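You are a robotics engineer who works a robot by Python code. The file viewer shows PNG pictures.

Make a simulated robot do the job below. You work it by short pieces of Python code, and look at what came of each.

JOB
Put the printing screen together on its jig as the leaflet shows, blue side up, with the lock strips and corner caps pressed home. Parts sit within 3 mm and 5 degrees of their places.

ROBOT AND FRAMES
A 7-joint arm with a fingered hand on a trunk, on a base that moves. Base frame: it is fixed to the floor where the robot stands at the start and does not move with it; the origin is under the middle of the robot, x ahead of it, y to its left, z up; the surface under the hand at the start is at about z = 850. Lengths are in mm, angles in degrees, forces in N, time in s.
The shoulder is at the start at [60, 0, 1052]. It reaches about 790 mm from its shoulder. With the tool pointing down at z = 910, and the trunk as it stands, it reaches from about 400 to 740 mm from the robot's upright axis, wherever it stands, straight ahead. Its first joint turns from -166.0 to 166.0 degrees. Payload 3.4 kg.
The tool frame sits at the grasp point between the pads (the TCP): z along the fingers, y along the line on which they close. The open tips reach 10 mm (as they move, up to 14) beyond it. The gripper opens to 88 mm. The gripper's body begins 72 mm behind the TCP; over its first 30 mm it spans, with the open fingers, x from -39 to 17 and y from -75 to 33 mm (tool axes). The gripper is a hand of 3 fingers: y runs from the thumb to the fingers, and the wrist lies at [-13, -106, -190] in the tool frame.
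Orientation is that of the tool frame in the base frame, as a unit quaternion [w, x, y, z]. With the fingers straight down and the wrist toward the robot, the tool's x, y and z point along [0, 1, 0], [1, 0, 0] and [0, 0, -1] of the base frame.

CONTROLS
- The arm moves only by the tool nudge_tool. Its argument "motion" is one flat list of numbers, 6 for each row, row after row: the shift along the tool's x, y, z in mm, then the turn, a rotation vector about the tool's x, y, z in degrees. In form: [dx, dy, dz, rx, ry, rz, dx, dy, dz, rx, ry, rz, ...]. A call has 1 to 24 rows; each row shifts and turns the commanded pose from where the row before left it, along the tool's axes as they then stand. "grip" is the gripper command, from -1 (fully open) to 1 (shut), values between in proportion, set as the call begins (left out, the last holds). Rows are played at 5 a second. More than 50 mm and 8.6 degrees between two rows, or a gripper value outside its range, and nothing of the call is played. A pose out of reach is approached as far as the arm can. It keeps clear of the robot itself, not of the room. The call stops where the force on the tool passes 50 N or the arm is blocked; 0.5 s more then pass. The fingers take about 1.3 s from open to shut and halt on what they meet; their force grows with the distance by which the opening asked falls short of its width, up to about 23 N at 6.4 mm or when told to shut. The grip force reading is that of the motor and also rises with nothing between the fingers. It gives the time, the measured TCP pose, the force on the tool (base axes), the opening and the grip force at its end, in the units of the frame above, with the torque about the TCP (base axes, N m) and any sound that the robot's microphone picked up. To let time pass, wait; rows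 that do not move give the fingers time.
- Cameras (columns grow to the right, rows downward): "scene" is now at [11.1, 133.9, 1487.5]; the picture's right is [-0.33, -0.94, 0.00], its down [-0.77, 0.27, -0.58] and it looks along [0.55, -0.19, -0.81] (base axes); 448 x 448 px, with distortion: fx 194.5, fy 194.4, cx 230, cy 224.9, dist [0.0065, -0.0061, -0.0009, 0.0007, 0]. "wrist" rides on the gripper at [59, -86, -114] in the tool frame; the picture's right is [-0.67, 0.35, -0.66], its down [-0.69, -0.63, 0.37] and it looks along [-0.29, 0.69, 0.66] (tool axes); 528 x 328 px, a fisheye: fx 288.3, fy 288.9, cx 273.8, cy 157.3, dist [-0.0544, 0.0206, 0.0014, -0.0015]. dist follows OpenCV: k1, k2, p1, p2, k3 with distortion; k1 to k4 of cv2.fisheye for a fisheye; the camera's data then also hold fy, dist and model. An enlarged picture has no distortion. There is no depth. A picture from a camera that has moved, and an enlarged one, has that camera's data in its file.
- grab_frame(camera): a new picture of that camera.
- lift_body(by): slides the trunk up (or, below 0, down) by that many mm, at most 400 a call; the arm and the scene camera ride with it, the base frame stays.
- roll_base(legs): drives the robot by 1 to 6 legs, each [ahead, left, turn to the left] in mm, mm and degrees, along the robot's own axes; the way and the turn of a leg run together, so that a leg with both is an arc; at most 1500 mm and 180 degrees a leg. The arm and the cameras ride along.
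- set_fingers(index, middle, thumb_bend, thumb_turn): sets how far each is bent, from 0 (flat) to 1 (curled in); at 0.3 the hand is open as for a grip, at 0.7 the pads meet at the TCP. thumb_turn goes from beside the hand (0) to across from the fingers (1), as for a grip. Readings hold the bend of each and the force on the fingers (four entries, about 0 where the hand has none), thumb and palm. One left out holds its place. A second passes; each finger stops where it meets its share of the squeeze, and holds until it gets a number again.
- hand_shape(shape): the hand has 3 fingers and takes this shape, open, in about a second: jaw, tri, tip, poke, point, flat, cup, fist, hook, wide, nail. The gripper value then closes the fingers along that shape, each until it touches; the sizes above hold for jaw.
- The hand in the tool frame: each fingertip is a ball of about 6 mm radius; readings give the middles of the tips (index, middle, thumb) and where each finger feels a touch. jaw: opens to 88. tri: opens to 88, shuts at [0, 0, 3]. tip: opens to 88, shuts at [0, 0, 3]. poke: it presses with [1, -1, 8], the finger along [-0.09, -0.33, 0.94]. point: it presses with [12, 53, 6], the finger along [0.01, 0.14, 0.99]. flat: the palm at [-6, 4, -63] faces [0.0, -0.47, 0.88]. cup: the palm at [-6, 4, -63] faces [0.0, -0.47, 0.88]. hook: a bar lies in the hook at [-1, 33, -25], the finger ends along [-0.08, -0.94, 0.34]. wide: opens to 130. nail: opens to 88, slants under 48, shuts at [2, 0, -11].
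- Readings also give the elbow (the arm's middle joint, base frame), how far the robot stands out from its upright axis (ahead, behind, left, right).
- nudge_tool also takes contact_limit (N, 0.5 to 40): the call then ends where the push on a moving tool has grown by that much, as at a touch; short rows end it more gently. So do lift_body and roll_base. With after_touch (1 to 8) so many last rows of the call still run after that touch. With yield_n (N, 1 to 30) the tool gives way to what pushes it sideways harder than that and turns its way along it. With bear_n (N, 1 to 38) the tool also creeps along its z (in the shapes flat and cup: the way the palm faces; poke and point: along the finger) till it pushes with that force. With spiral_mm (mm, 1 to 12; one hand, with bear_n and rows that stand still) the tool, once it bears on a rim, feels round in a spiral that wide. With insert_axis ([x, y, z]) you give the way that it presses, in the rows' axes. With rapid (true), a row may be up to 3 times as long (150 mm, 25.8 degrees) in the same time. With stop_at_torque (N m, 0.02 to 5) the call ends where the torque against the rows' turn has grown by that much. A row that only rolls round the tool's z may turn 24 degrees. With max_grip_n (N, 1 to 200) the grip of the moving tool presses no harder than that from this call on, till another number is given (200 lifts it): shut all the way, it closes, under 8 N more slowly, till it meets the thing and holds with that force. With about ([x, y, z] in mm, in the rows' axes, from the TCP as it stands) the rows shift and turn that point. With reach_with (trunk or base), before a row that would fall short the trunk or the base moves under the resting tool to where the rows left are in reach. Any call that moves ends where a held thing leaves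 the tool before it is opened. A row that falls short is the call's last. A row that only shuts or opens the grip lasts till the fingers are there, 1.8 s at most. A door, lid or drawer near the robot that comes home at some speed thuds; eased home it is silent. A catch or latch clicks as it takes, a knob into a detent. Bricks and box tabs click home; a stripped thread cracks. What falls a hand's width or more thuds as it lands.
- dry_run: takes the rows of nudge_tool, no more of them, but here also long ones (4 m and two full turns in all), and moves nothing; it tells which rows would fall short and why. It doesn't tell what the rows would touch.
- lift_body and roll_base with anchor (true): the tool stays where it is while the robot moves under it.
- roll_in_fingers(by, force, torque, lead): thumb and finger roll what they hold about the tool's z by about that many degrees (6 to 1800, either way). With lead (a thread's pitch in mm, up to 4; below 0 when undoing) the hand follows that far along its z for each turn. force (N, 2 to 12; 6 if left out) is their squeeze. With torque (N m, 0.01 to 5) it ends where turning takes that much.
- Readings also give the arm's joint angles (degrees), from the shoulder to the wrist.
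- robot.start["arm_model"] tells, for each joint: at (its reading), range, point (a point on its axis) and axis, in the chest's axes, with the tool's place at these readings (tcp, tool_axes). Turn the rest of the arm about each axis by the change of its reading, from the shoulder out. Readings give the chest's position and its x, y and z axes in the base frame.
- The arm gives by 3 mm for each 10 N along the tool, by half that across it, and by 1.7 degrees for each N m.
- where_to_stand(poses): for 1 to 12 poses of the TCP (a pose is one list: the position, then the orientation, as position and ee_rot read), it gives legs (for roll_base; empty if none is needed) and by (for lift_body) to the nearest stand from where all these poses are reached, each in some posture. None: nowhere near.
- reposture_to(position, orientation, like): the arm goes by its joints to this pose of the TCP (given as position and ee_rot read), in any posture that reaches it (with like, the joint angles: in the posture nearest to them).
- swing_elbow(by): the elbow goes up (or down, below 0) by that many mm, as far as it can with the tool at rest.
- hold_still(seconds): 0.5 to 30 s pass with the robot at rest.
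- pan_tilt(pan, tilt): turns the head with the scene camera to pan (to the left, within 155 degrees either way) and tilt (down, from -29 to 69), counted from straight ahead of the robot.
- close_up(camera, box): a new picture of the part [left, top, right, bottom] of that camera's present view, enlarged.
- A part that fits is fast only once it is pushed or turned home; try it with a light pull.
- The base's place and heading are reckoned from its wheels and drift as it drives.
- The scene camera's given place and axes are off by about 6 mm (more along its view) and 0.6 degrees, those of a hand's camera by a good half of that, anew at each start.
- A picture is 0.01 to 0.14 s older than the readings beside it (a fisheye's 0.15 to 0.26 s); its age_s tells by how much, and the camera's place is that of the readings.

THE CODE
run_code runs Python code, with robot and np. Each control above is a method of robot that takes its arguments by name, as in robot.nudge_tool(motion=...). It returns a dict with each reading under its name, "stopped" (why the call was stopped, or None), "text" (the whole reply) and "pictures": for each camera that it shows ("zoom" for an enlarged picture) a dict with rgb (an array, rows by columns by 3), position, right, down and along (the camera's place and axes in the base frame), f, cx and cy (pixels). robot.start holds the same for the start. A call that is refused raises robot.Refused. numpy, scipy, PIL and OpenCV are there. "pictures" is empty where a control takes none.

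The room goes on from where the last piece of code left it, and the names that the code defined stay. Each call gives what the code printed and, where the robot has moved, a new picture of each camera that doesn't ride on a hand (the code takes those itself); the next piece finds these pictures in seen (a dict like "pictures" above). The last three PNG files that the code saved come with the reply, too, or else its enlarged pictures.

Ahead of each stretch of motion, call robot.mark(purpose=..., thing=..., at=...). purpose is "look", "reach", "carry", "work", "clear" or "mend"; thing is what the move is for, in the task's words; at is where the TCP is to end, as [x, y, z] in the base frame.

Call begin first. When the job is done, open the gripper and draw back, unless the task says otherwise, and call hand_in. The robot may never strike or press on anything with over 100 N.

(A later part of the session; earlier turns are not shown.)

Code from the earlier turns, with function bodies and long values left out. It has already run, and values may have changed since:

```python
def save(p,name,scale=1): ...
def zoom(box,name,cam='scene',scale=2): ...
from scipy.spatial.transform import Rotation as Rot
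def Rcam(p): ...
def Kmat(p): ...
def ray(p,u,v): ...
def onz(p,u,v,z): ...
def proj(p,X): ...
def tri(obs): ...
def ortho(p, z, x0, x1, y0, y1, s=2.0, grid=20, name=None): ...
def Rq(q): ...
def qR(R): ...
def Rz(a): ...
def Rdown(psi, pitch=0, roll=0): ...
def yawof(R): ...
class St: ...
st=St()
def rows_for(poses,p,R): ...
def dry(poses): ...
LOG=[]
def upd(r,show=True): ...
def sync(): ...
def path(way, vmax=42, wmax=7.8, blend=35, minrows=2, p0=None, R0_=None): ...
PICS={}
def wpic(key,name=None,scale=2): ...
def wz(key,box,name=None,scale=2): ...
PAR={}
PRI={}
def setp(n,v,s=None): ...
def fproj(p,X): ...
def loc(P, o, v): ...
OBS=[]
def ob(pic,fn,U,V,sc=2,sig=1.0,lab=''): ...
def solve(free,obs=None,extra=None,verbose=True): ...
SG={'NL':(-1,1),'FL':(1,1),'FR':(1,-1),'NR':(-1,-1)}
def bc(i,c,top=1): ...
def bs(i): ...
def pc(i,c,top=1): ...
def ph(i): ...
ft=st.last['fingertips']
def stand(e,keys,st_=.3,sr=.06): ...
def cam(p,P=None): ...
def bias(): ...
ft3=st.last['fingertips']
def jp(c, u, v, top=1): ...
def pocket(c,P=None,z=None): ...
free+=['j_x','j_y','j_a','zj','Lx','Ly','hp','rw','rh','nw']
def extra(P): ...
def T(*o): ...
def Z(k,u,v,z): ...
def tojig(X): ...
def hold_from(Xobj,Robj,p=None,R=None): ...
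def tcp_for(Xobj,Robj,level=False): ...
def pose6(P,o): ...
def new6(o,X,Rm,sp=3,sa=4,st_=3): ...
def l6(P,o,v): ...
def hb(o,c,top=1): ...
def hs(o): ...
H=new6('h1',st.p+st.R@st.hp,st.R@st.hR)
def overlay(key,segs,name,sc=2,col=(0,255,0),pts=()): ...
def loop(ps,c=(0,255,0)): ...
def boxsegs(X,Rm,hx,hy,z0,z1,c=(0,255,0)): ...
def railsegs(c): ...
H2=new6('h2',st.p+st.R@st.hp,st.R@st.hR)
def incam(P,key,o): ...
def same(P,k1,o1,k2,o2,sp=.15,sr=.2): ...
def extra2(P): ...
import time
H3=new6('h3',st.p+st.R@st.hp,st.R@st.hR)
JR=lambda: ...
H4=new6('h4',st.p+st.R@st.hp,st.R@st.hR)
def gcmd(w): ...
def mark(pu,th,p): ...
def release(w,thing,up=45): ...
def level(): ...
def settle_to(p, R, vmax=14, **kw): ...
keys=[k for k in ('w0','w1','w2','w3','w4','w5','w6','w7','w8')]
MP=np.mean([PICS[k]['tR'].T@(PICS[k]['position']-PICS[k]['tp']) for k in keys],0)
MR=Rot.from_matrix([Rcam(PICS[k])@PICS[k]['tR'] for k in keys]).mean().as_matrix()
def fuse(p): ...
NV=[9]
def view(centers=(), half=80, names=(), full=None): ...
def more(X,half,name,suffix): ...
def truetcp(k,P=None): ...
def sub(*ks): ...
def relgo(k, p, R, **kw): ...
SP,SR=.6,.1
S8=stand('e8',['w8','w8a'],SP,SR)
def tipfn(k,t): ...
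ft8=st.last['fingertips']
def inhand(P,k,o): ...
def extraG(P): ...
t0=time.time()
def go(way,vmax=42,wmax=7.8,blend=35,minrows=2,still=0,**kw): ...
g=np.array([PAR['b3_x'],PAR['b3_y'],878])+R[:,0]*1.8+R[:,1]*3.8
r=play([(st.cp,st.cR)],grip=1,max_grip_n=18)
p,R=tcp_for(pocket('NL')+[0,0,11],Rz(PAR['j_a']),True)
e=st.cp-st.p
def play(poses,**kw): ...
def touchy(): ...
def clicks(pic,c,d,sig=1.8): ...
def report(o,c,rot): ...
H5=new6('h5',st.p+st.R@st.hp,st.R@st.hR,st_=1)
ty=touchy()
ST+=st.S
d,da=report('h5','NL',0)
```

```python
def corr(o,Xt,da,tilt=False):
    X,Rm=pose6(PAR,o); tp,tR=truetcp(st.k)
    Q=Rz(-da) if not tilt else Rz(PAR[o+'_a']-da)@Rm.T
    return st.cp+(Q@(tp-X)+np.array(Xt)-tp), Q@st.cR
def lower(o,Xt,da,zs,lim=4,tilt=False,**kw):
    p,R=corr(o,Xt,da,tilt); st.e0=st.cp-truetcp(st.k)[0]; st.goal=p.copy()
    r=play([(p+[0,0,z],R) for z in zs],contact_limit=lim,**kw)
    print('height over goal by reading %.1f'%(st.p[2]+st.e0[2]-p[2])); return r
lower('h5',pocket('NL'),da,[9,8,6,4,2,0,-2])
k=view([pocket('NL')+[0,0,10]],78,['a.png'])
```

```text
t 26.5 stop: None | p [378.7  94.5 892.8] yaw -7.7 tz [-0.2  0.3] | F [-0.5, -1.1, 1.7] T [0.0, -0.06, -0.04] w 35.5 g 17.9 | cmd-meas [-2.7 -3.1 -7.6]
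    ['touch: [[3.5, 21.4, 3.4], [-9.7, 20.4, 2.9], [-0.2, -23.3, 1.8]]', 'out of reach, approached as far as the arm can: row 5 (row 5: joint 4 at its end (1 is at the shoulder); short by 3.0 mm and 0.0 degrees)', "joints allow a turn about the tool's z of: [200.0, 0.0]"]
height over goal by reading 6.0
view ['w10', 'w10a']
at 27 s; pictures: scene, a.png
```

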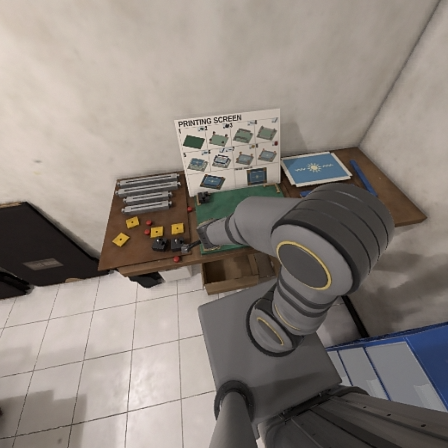

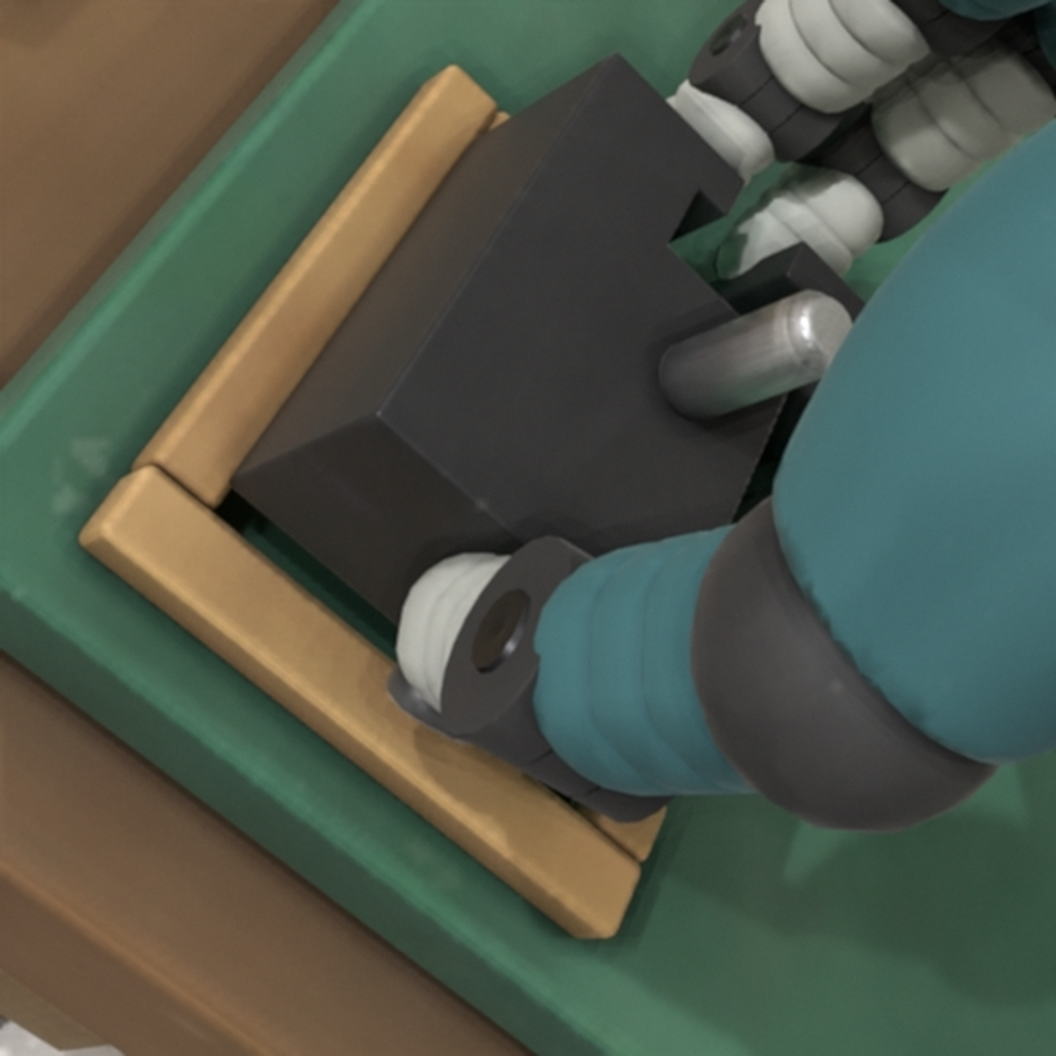

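```python
print(st.last['text'])
print(robot.dry_run(motion=[0,0,0,0,0,0])['text'])
print(st.p+np.array(st.last['fingertips'])@st.R.T)
print(robot.dry_run(motion=[-2,-4,-3,0,0,0, 0,0,10,0,0,0])['text'])
AM=robot.start['arm_model']
def fk(q):
    Rm=np.eye(3);t=np.zeros(3);pts=[]
    for i in range(7):
        a=np.array(AM['axis'][i]);p=np.array(AM['point'][i]);pts.append(Rm@p+t)
        Q=Rot.from_rotvec(a/np.linalg.norm(a)*(q[i]-AM['at'][i]),degrees=True).as_matrix()
        t=t+Rm@(p-Q@p);Rm=Rm@Q
    return Rm@np.array(AM['tcp'])+t, Rm@np.array(AM['tool_axes']).T, np.array(pts)
p_,R_,pts=fk(st.last['joint angles']);print(p_+st.last['chest position'],yawof(R_),np.linalg.norm(pts[5]-pts[1]))
```

```text
time: 26.5
position: [378.7, 94.5, 892.8]
ee_rot: [-0.003, 0.753, 0.658, 0.0]
contact_force: [-0.5, -1.1, 1.7]
torque: [0.0, -0.06, -0.04]
gripper_width: 35.5
grasp_force: 17.9
shape: jaw
bend: [0.54, 0.54, 0.55, 1.0]
finger forces: [10.6, 5.7, 0.0, 0.0, 17.2, 0.0]
fingertips: [[4.1, 23.8, 3.2], [-9.5, 24.4, 3.2], [-0.3, -27.8, 2.4]]
touch: [[3.5, 21.4, 3.4], [-9.7, 20.4, 2.9], [-0.2, -23.3, 1.8]]
joint angles: [-24.2, -2.9, -0.3, 146.6, -78.6, 18.6, 104.3]
elbow: [76.9, 6.6, 1311.3]
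out of reach, approached as far as the arm can: row 5 (row 5: joint 4 at its end (1 is at the shoulder); short by 3.0 mm and 0.0 degrees)
joints allow a turn about the tool's z of: [200.0, 0.0]
trunk travel left (down, up): [-525.0, 65.0]
robot x, y, heading: [0.6, -2.2, -0.2]
stands out: [431.0, 245.0, 239.0, 236.0]
chest position: [-0.8, 0.7, 1051.6]
chest axes: [[1.0, 0.0, 0.0008], [0.0, 1.0, -0.0005], [-0.0008, 0.0005, 1.0]]
head pan, tilt: [-19.3, 54.3]
every row is in reach
fingertips at the last pose, as now bent (base frame): [[402.0, 95.0, 888.0], [400.0, 81.0, 888.0], [351.0, 98.0, 889.0]]
[[402.8  95.4 889.5]
 [401.6  81.8 889.5]
 [351.1  97.9 890.5]]
would fall short: row 1 (row 1: joint 4 at its end (1 is at the shoulder); short by 4.0 mm and 0.0 degrees; the last pose is in reach with the trunk moved by -50.0 mm; with reach_with the robot looks for a place from which the rows are in reach)
fingertips at the last pose, as now bent (base frame): [[398.0, 93.0, 881.0], [396.0, 79.0, 881.0], [347.0, 96.0, 882.0]]
[378.2  93.1 893.3] -7.729722478874265 234.7041822503807
at 27 s; pictures: scene
```

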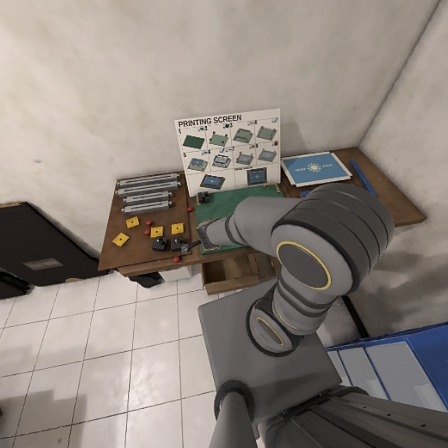

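```python
sync(); st.cR=Rdown(-7.63); st.cp=np.array([378.3,93.8,891.5])
mark('carry','corner block',[376,91,887])
play([(st.cp+[0,0,4],st.cR),(st.cp+[0,0,7],st.cR)])
r=upd(robot.lift_body(by=-70,anchor=True))
print(r['joint angles'],r['chest position'])
print(robot.dry_run(motion=[-2,-4,0,0,0,0, 0,0,14,0,0,0])['text'])
k=view([pocket('NL')+[0,0,12]],78,['a.png'])
```

```text
t 27.8 stop: None | p [377.5  94.4 898.9] yaw -7.7 tz [-0.3  0.2] | F [-0.1, 0.4, 0.0] T [0.03, 0.04, 0.01] w 35.5 g 18.5 | cmd-meas [ 0.8 -0.6 -0.4]
    ['touch: [[3.2, 21.1, 2.5], [-9.9, 20.5, 2.3], [-0.8, -22.6, 1.9]]', "joints allow a turn about the tool's z of: [190.0, 0.0]"]
t 29.4 stop: None | p [378.3  93.6 898.2] yaw -7.7 tz [-0.3  0.2] | F [-0.2, 0.9, -0.4] T [0.01, 0.01, 0.01] w 35.4 g 17.8 | cmd-meas [0.  0.2 0.3]
    ['touch: [[4.9, 20.6, 2.1], [-9.1, 20.9, 2.6], [-1.0, -23.0, 1.7]]']
[-30.7, -16.4, -6.2, 141.8, -44.3, 29.4, 66.4] [-1.5, -0.6, 981.1]
every row is in reach
fingertips at the last pose, as now bent (base frame): [[397.0, 95.0, 881.0], [396.0, 81.0, 881.0], [347.0, 95.0, 882.0]]
view ['w11', 'w11a']
at 29 s; pictures: scene, a.png
```

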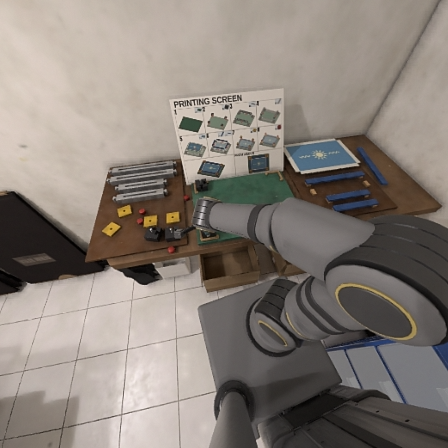

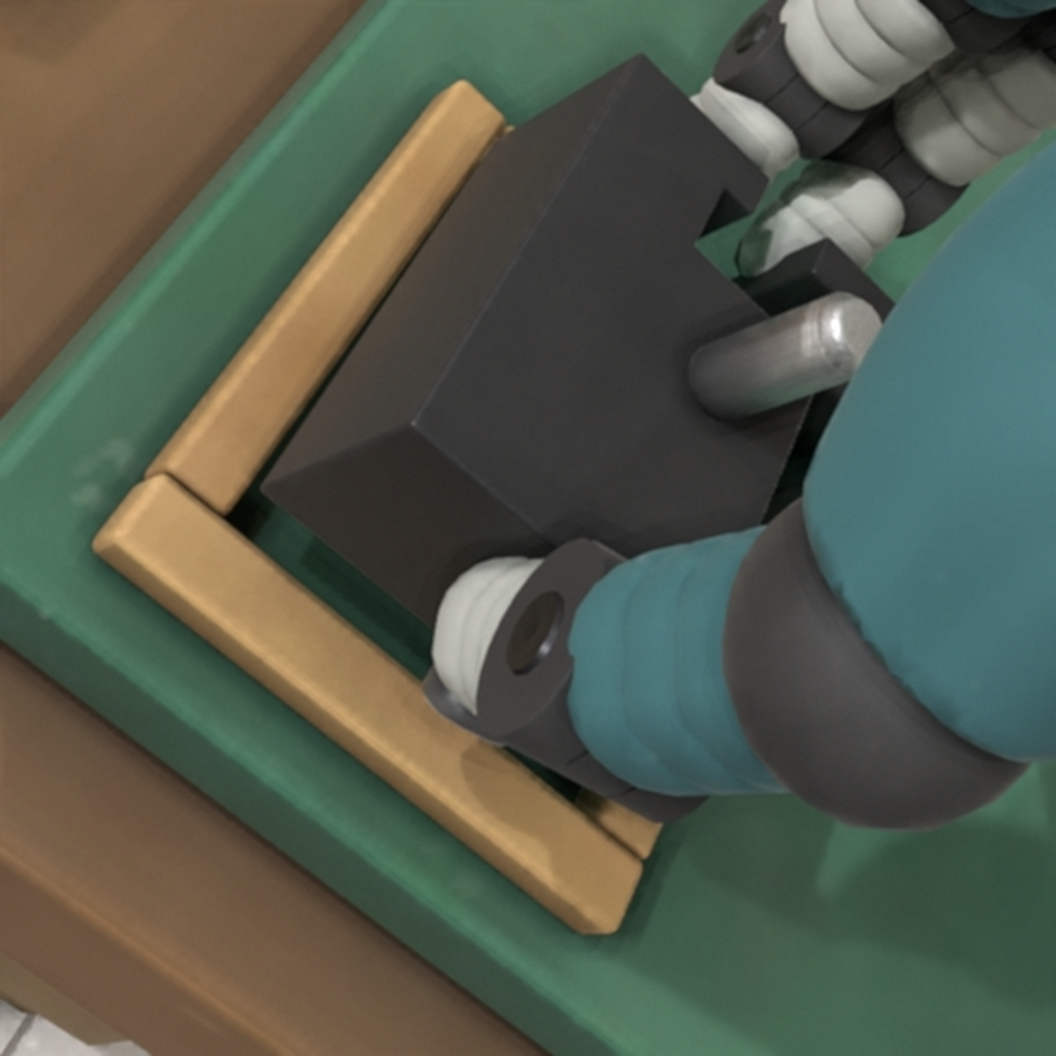

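```python
clicks('w10a','NL',{'II':(215,508),'OO':(103,527),'eO':(455,62),'eI':(499,110),'Oe':(610,937),'Ie':(643,864)})
H6=new6('h6',*pose6(PAR,'h5'),sp=8,st_=1.5)
ob('w10a',hb('h6','NL'),380,414);ob('w10a',hb('h6','FL'),616,52);ob('w10a',hb('h6','NL',0),229,481);ob('w10a',hs('h6'),827,326)
S10=[f'e10_{t}{a}' for t in 'dr' for a in 'xyz']
s=solve(S10+H6,sub('w10'),extra=lambda P:same(P,'w9a','h5','w10a','h6',.4,.6));print(JR().T@(pose6(PAR,'h6')[0]-pocket('NL')))
clicks('w11a','NL',{'II':(226,517),'OO':(116,535),'eO':(463,77),'eI':(507,123),'Oe':(611,933),'Ie':(644,862)})
H7=new6('h7',*pose6(PAR,'h6'),sp=8,st_=1.5)
ob('w11a',hb('h7','NL'),413,424);ob('w11a',hb('h7','FL'),641,52);ob('w11a',hb('h7','NL',0),260,489);ob('w11a',hs('h7'),856,327)
ST+=S10+st.S
s=solve(st.S+H7,sub('w11'),extra=lambda P:same(P,'w10a','h6','w11a','h7',.3,.5))
d,da=report('h7','NL',0)
def lower(o,Xt,da,zs,lim=4,tilt=False,**kw):
    p,R=corr(o,Xt,da,tilt); st.e0=st.cp-truetcp(st.k)[0]; st.goal=p.copy()
    ps=[(p+[0,0,z],R) for z in zs]; t=dry(ps); assert t.startswith('every row'),t
    r=play(ps,contact_limit=lim,**kw)
    print('height over goal by reading %.1f'%(st.p[2]+st.e0[2]-p[2])); return r
```

```text
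e10_dx=-0.73(0.21), e10_dy=-1.00(0.22), e10_dz=-0.19(0.40), e10_rx=-0.01(0.10), e10_ry=0.00(0.10), e10_rz=0.03(0.09), h6_x=376.01(0.30), h6_y=91.30(0.29), h6_z=873.63(0.48), h6_a=-8.11(0.28), h6_u=-0.22(0.33), h6_v=0.64(0.32)
rms 0.45 []
[1.4 1.7 5.7]
e11_dx=-0.34(0.21), e11_dy=-0.16(0.22), e11_dz=-0.69(0.43), e11_rx=-0.00(0.10), e11_ry=0.00(0.10), e11_rz=0.01(0.09), h7_x=375.62(0.29), h7_y=91.59(0.29), h7_z=878.36(0.49), h7_a=-6.95(0.30), h7_u=-0.11(0.32), h7_v=0.73(0.30)
rms 0.57 []
offset (jig axes) [0.98, 1.96, 10.44] dyaw 1.11 tilt -0.11 0.73 in hand [-2.5 -1.5 18.7]
at 29 s; pictures: none, as the robot has not moved
```

```python
for k in ('w9a','w10a','w11a'):
    p=PICS[k];print(k,p['f'],p['cx'],p['cy'],[tuple(np.round([(o[2]-p['cx'])/p['f']*1000,(o[3]-p['cy'])/p['f']*1000],1).tolist()) for o in OBS if o[0]==k and o[5]==''])
X,Rm=pose6(PAR,'h7')
overlay('w11a',boxsegs(X,Rm,PAR['ba']/2,PAR['ba']/2,0,PAR['bh'])+railsegs('NL'),'b.png')
```

```text
w9a 831.5 390.7 43.6 [(-208.0, 206.4), (-66.7, -10.0), (-297.6, 246.1), (60.2, 154.1)]
w10a 834.6 362.8 34.4 [(-207.3, 206.5), (-66.0, -10.4), (-297.8, 246.6), (60.4, 153.8)]
w11a 830.3 376.6 34.2 [(-205.2, 213.8), (-67.9, -10.2), (-297.3, 253.0), (61.6, 155.4)]
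at 29 s; pictures: b.png
```

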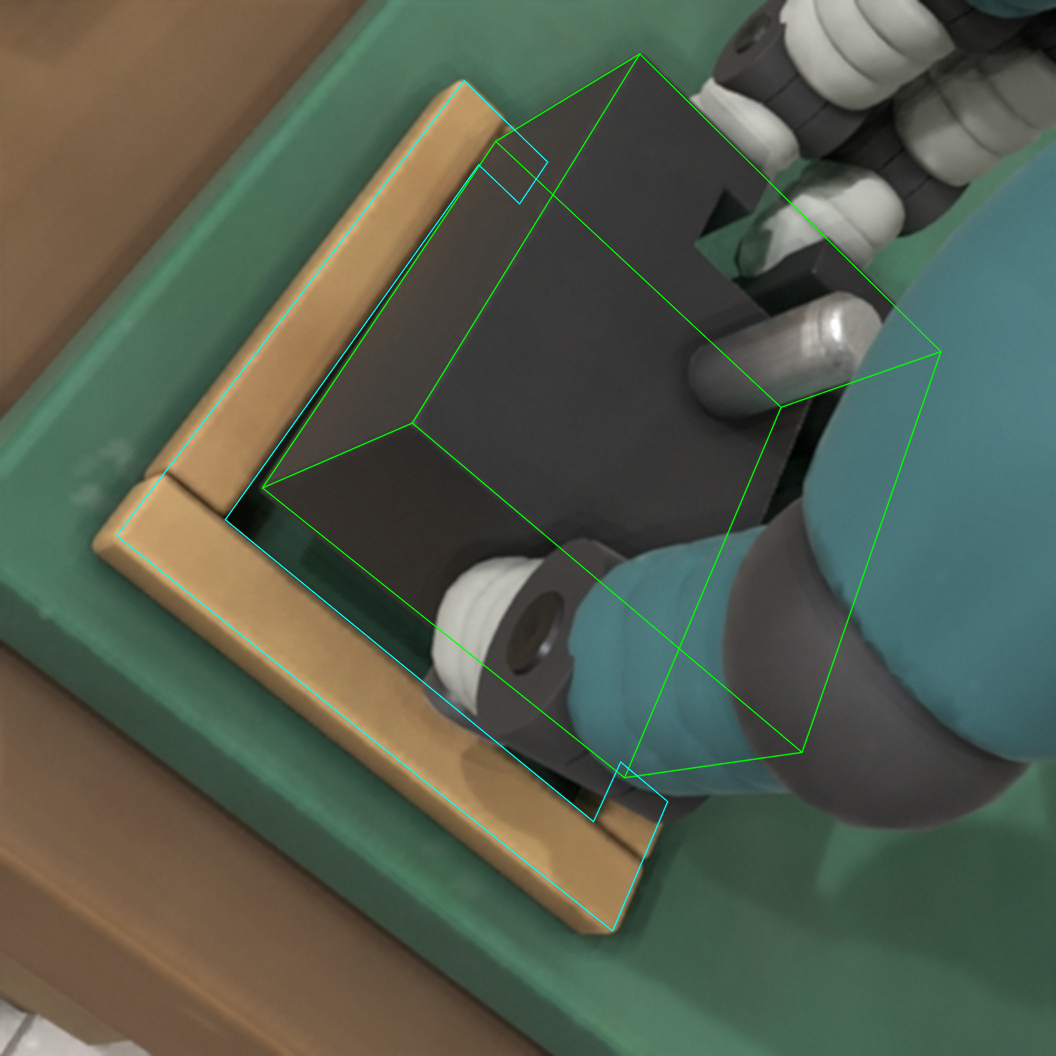

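```python
s=solve(st.S+H7,sub('w11'),extra=lambda P:same(P,'w10a','h6','w11a','h7',.4,1.5))
d,da=report('h7','NL',0)
lower('h7',pocket('NL'),da,[9,8,6,4,2,0,-2])
k=view([pocket('NL')+[0,0,10]],78,['a.png'])
```

```text
e11_dx=-0.34(0.21), e11_dy=-0.16(0.22), e11_dz=-0.69(0.43), e11_rx=-0.00(0.10), e11_ry=0.00(0.10), e11_rz=0.01(0.09), h7_x=375.65(0.32), h7_y=91.68(0.31), h7_z=878.38(0.52), h7_a=-6.75(0.32), h7_u=0.03(0.40), h7_v=0.72(0.37)
rms 0.54 []
offset (jig axes) [1.0, 2.06, 10.46] dyaw 1.31 tilt 0.03 0.72 in hand [-2.4 -1.5 18.7]
t 31.8 stop: stopped in row 7: the force on the tool changed by as much as was asked; the commanded pose now lies on the row's line, as far along as the tool got | p [376.1  92.5 887.3] yaw -9.1 tz [-0.1  0.1] | F [-0.3, -0.6, 0.5] T [-0.01, -0.01, 0.0] w 35.3 g 18.0 | cmd-meas [ 1.  -0.6  1.4]
    ['touch: [[5.3, 19.3, 2.7], [-8.9, 20.1, 3.2], [0.1, -23.8, 2.8]]', "joints allow a turn about the tool's z of: [190.0, -240.0]", "stopped in row 7: the force on the tool changed by as much as was asked; the commanded pose now lies on the row's line, as far along as the tool got"]
height over goal by reading 0.7
view ['w12', 'w12a']
at 32 s; pictures: scene, a.png
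```

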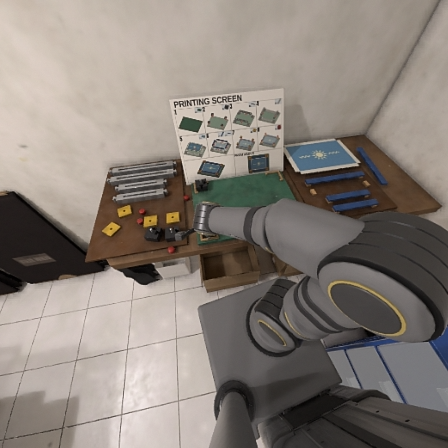

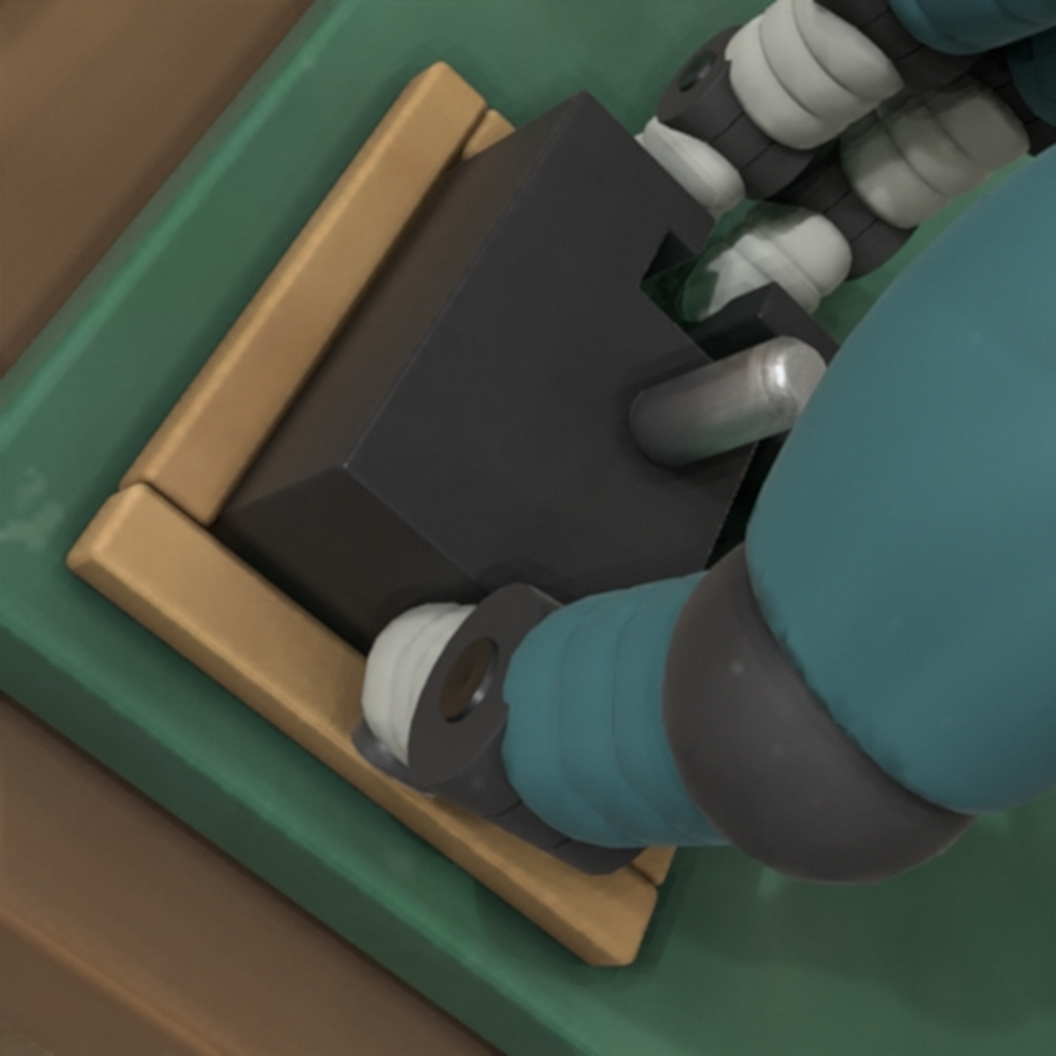

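```python
print('neck',np.linalg.norm(Z('w1a',565,366,882)-Z('w1a',609,417,882)),np.linalg.norm(Z('w1a',582,679,882)-Z('w1a',627,624,882)))
Rb=Rz(PAR['b4_a']);cb=loc(PAR,'b4',[0,0,882])
for uv in [(565,366),(609,417),(537,392),(517,372),(475,412),(611,463),(590,443),(582,679),(627,624),(553,652),(527,673),(484,633),(572,529),(619,572),(598,597)]: print(Rb.T@(Z('w1a',*uv,PAR['zt']+PAR['bh'])-cb),end=' ')
R=Rdown(PAR['b2_a']+90); g=np.array([PAR['b2_x'],PAR['b2_y'],878])+R[:,1]*2
pFR=pocket('FR')+[0,0,20]
print(dry([(st.cp+[0,0,60],st.cR),(g+[0,0,60],R),(g,R),(g+[0,0,70],R),((g+pFR)/2+[0,0,70],Rdown(-20)),(pFR+[0,0,60],Rdown(-98)),(pFR,Rdown(-98))]))
release(60,'corner block')
mark('reach','corner block',g)
e=np.array([.3,0,0])
go([(st.cp+[0,0,60],level()),(g+[0,0,72],R),(g+[0,0,32],R)],blend=25,still=1)
k=view([loc(PAR,'b2',[0,0,875])],80)
overlay(k+'a',boxsegs(loc(PAR,'b2',[0,0,PAR['zt']]),Rz(PAR['b2_a']),PAR['ba']/2,PAR['ba']/2,0,PAR['bh']),'a.png')
```

```text
neck 8.08245382374516 8.342058277015374
[22.   4.3 -0. ] [21.3 -3.8 -0. ] [17.1  4.5 -0. ] [17.1  7.8 -0. ] [ 9.9  8.  -0. ] [17.2 -7.7 -0. ] [17.2 -4.2 -0. ] [ -4.2 -21.7  -0. ] [  4.2 -21.7  -0. ] [ -4.2 -17.1  -0. ] [ -7.9 -16.4  -0. ] [-7.9 -9.8 -0. ] [ 7.9 -9.4 -0. ] [  8.1 -17.   -0. ] [  4.1 -17.   -0. ] every row is in reach
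fingertips at the last pose, as now bent (base frame): [[551.0, -262.0, 883.0], [537.0, -261.0, 883.0], [553.0, -211.0, 884.0]]
t 33.1 stop: None | p [376.4  92.8 886.9] yaw -9.1 tz [-0.1  0.1] | F [0.5, 0.2, 0.2] T [0.02, 0.01, 0.0] w 58.5 g 0.0 | cmd-meas [ 0.7 -0.9  1.8]
    ['mean force: [-0.2, -0.39, 0.42]', "joints allow a turn about the tool's z of: [190.0, -240.0]"]
t 36.3 stop: None | p [429.1 296.7 906.8] yaw 55.3 tz [-0.3 -0.2] | F [0.4, 0.1, -0.3] T [0.01, 0.0, -0.01] w 58.4 g 0.1 | cmd-meas [-0.6 -1.6  3.2]
    ["joints allow a turn about the tool's z of: [10.0, -110.0]"]
view ['w13', 'w13a']
at 36 s; pictures: scene, a.png
```

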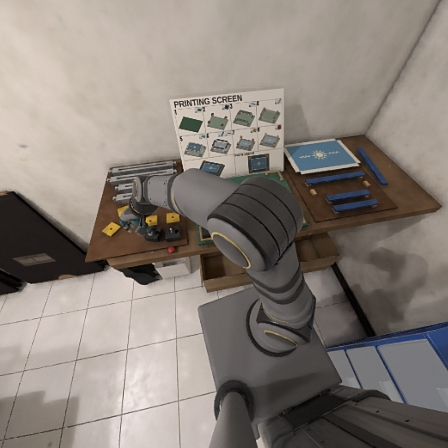

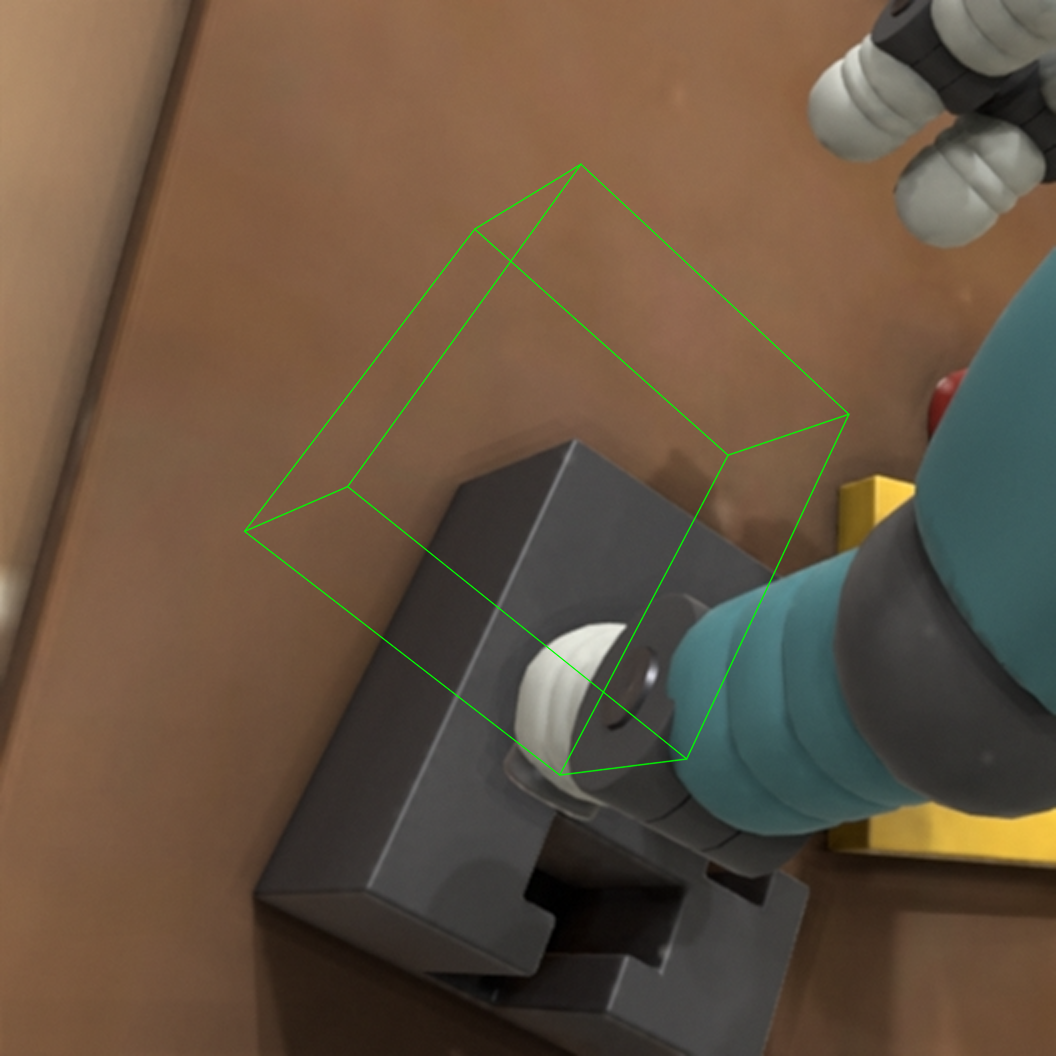

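```python
for c in SG: print(c,'w8a predicted',fproj(cam(PICS['w8a']),bc(2,c,0)(PAR))[0]*2)
def tray_overlay(key,name,sc=2):
    sg=[]
    for i in (1,2): sg+=boxsegs(loc(PAR,f'b{i}',[0,0,PAR['zt']]),Rz(PAR[f'b{i}_a']),PAR['ba']/2,PAR['ba']/2,0,PAR['bh'])
    for i in (1,2,3,4): sg+=boxsegs(loc(PAR,f'p{i}',[0,0,PAR['zt']]),Rz(PAR[f'p{i}_a']),PAR['pa']/2,PAR['pa']/2,0,PAR['pt'],(255,0,255))
    overlay(key,sg,name,sc)
tray_overlay('w9','a.png')
tray_overlay('w13','b.png')
PICS['t1']=dict(zoom([125,195,195,265]  ,'c.png'),kind='s');tray_overlay('t1','c.png')
```

```text
NL w8a predicted [694.2 681.5]
FL w8a predicted [905.4 510. ]
FR w8a predicted [1040.3  791. ]
NR w8a predicted [ 850.3 1013.9]
at 36 s; pictures: a.png, b.png, c.png
```

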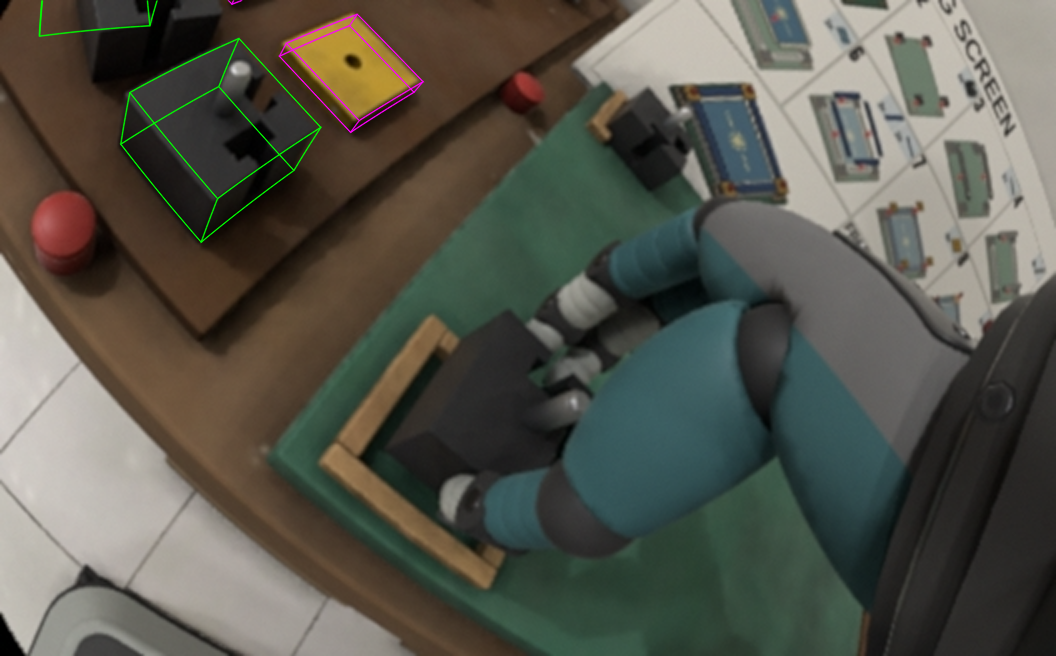

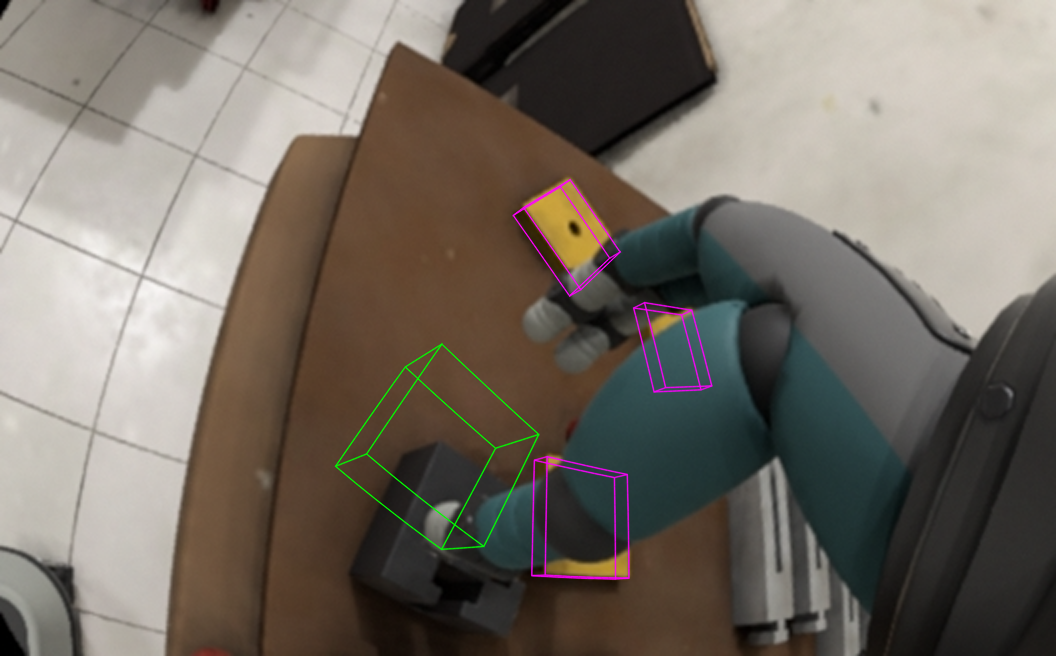

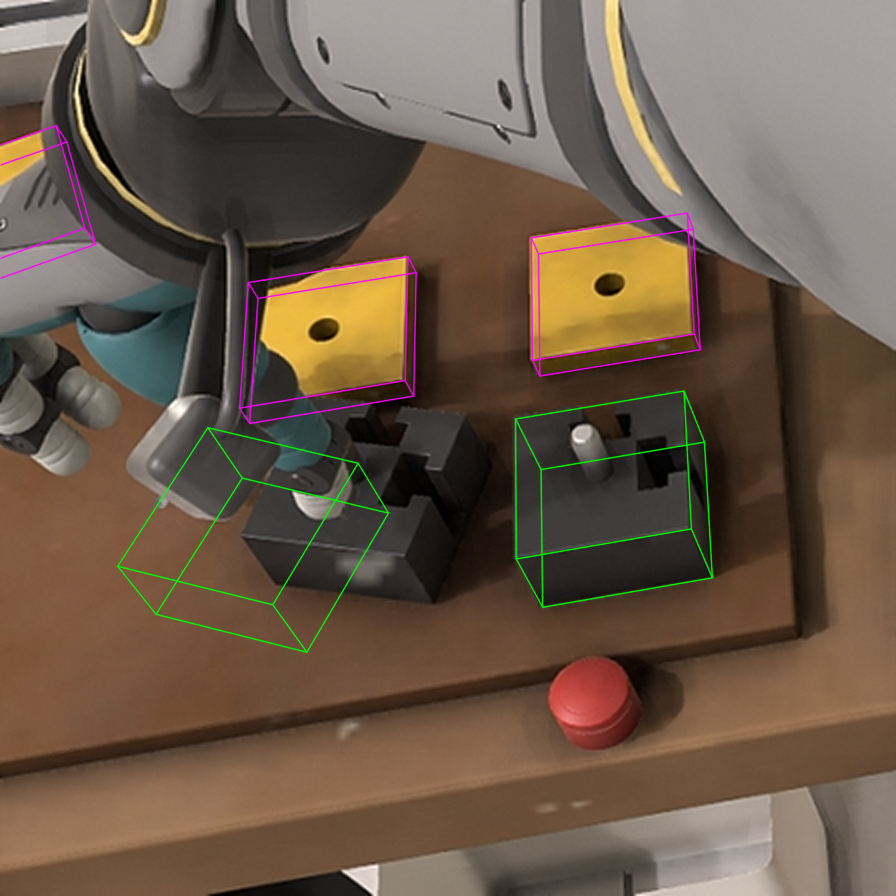

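```python
tray_overlay('w2','a.png');tray_overlay('w3','b.png');tray_overlay('w8','c.png')
for l in LOG: print(l['time'],l['position'],[x for x in l['text'].split('\n') if 'sound' in x or 'heard' in x])
```

```text
2.5 [424.6, 419.4, 990.4] []
4.3 [438.5, 438.5, 919.1] []
5.5 [439.1, 438.7, 880.8] []
7.1 [439.2, 438.7, 880.9] []
10.9 [594.8, 52.7, 914.7] []
11.9 [594.7, 56.3, 898.0] []
13.2 [593.9, 54.7, 895.8] []
15.1 [592.9, 54.5, 890.3] []
16.6 [593.6, 56.4, 890.8] []
20.2 [435.2, 360.8, 910.9] []
21.1 [437.1, 360.4, 877.5] []
22.5 [434.1, 360.8, 876.9] []
25.4 [379.7, 89.2, 896.1] []
26.5 [378.7, 94.5, 892.8] []
27.8 [377.5, 94.4, 898.9] []
29.4 [378.3, 93.6, 898.2] []
31.8 [376.1, 92.5, 887.3] []
33.1 [376.4, 92.8, 886.9] []
36.3 [429.1, 296.7, 906.8] []
at 36 s; pictures: a.png, b.png, c.png
```

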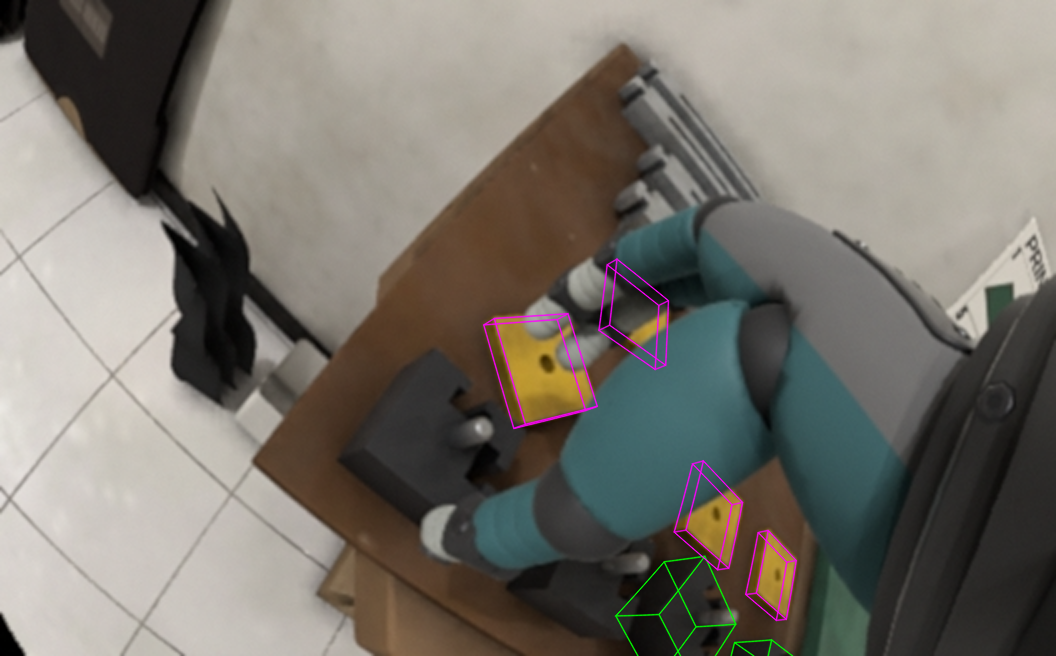

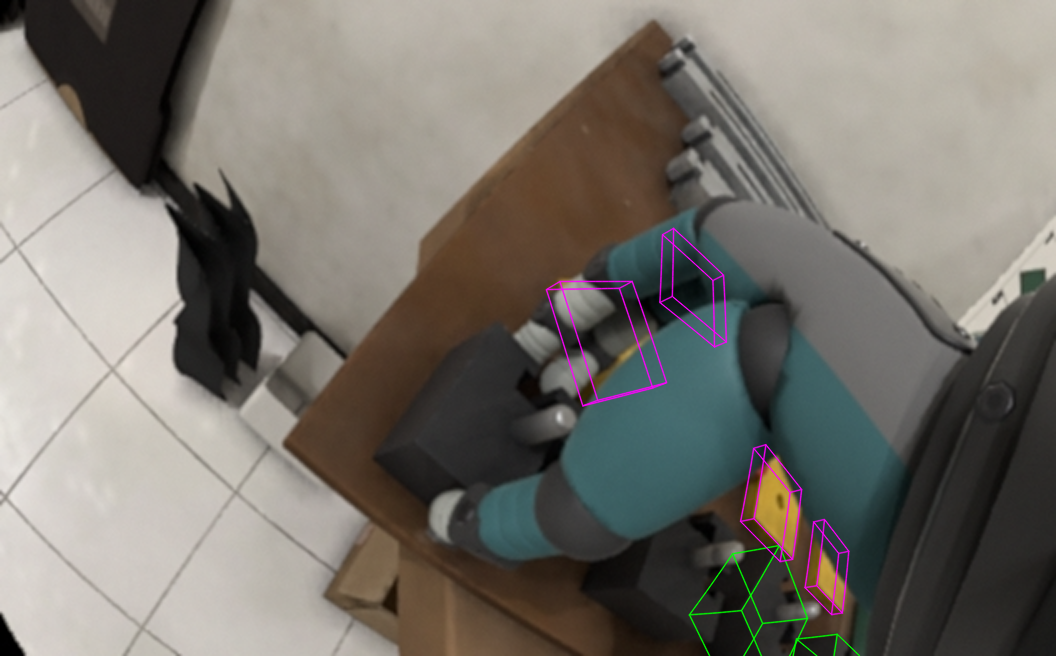

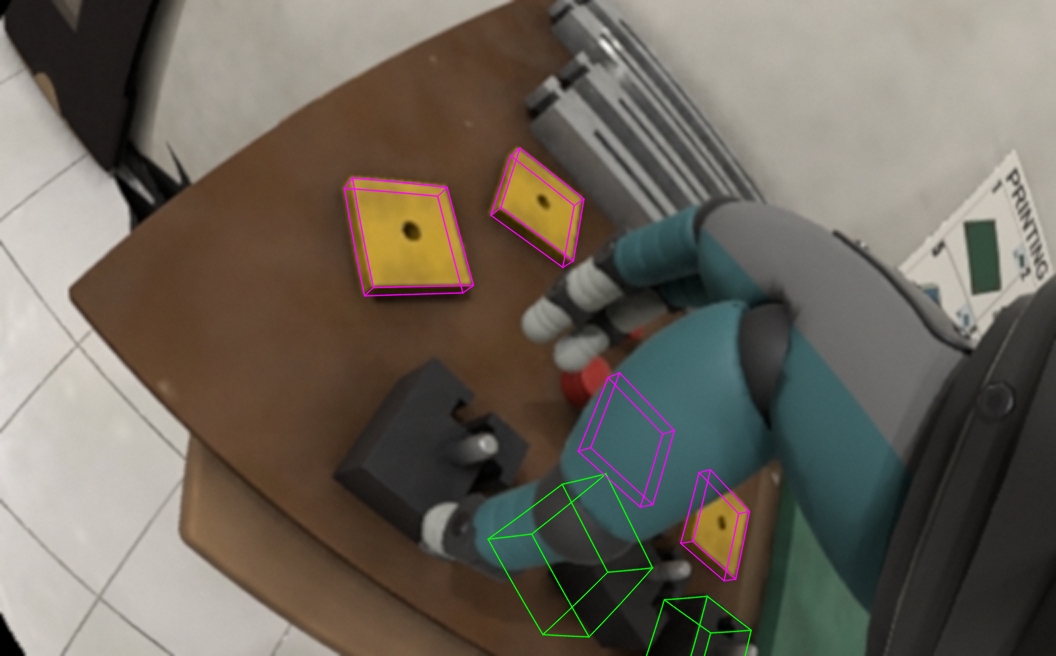

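```python
setp('b6_x',437);setp('b6_y',262);setp('b6_a',-28)
ob('w13a',bc(6,'NL'),575,440);ob('w13a',bc(6,'NR'),367,890);ob('w13a',bc(6,'NL',0),458,486);ob('w13a',bc(6,'NR',0),254,893)
ob('w13a',pc(2,'NL'),877,475);ob('w13a',pc(2,'NL',0),839,487);ob('w13a',pc(2,'NR',0),830,849);ob('w13a',pc(2,'NR'),868,849)
ST+=st.S
s=solve(st.S+['b6_x','b6_y','b6_a'],sub('w13'))
print([Z('t1',*uv,882) for uv in [(242,535),(404,553),(467,414)]],[bc(6,c)(PAR) for c in ('NL','NR','FR')])
R=Rdown(PAR['b6_a']+90); g=np.array([PAR['b6_x'],PAR['b6_y'],878])+R[:,1]*2
print(g,'thumb',g-R[:,1]*35,'finger',g+R[:,1]*34,[bc(1,c)(PAR) for c in('NL','FL')],[pc(2,c)(PAR) for c in('NL','NR')])
print(truetcp('w13')[0])
```

```text
e13_dx=-0.56(0.35), e13_dy=-0.31(0.16), e13_dz=-0.05(0.36), e13_rx=-0.01(0.10), e13_ry=0.01(0.10), e13_rz=0.00(0.10), b6_x=429.33(0.24), b6_y=263.83(0.20), b6_a=-27.53(0.31)
rms 0.58 []
[array([420.5, 293.2, 882. ]), array([401.2, 255.1, 882. ]), array([438.9, 234.4, 882. ])] [array([420.1, 293.2, 882. ]), array([400. , 254.6, 882. ]), array([438.6, 234.5, 882. ])]
[430.3 265.6 878. ] thumb [414.1 234.6 878. ] finger [446.  295.8 878. ] [array([390.1, 228.8, 882. ]), array([433.2, 222.8, 882. ])] [array([475.3, 295.6, 865.4]), array([469.5, 252.2, 865.4])]
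[428.5 295.4 907.1]
at 36 s; pictures: none, as the robot has not moved
```

```python
tp,tR=truetcp('w13'); e=st.cp-(tp+st.p)/2
g=np.array([PAR['b6_x'],PAR['b6_y'],879])+R[:,1]*5.2
mark('reach','corner block',g)
r=go([(g+e+[0,0,24],R),(g+e+[0,0,16],R)],vmax=18,blend=3,still=1)
k=view([loc(PAR,'b6',[0,-10,875])],85)
overlay(k+'a',boxsegs(loc(PAR,'b6',[0,0,PAR['zt']]),Rz(PAR['b6_a']),PAR['ba']/2,PAR['ba']/2,0,PAR['bh']),'a.png')
print(truetcp(k)[0]-g)
```

```text
t 37.4 stop: None | p [431.9 267.5 895.2] yaw 62.2 tz [0.  0.1] | F [0.1, -0.5, -0.2] T [0.03, 0.0, -0.01] w 58.4 g 0.1 | cmd-meas [-0.4 -0.   2.8]
    ["joints allow a turn about the tool's z of: [20.0, -110.0]"]
view ['w14', 'w14a']
[-0.2 -2.  15.8]
at 37 s; pictures: scene, a.png
```

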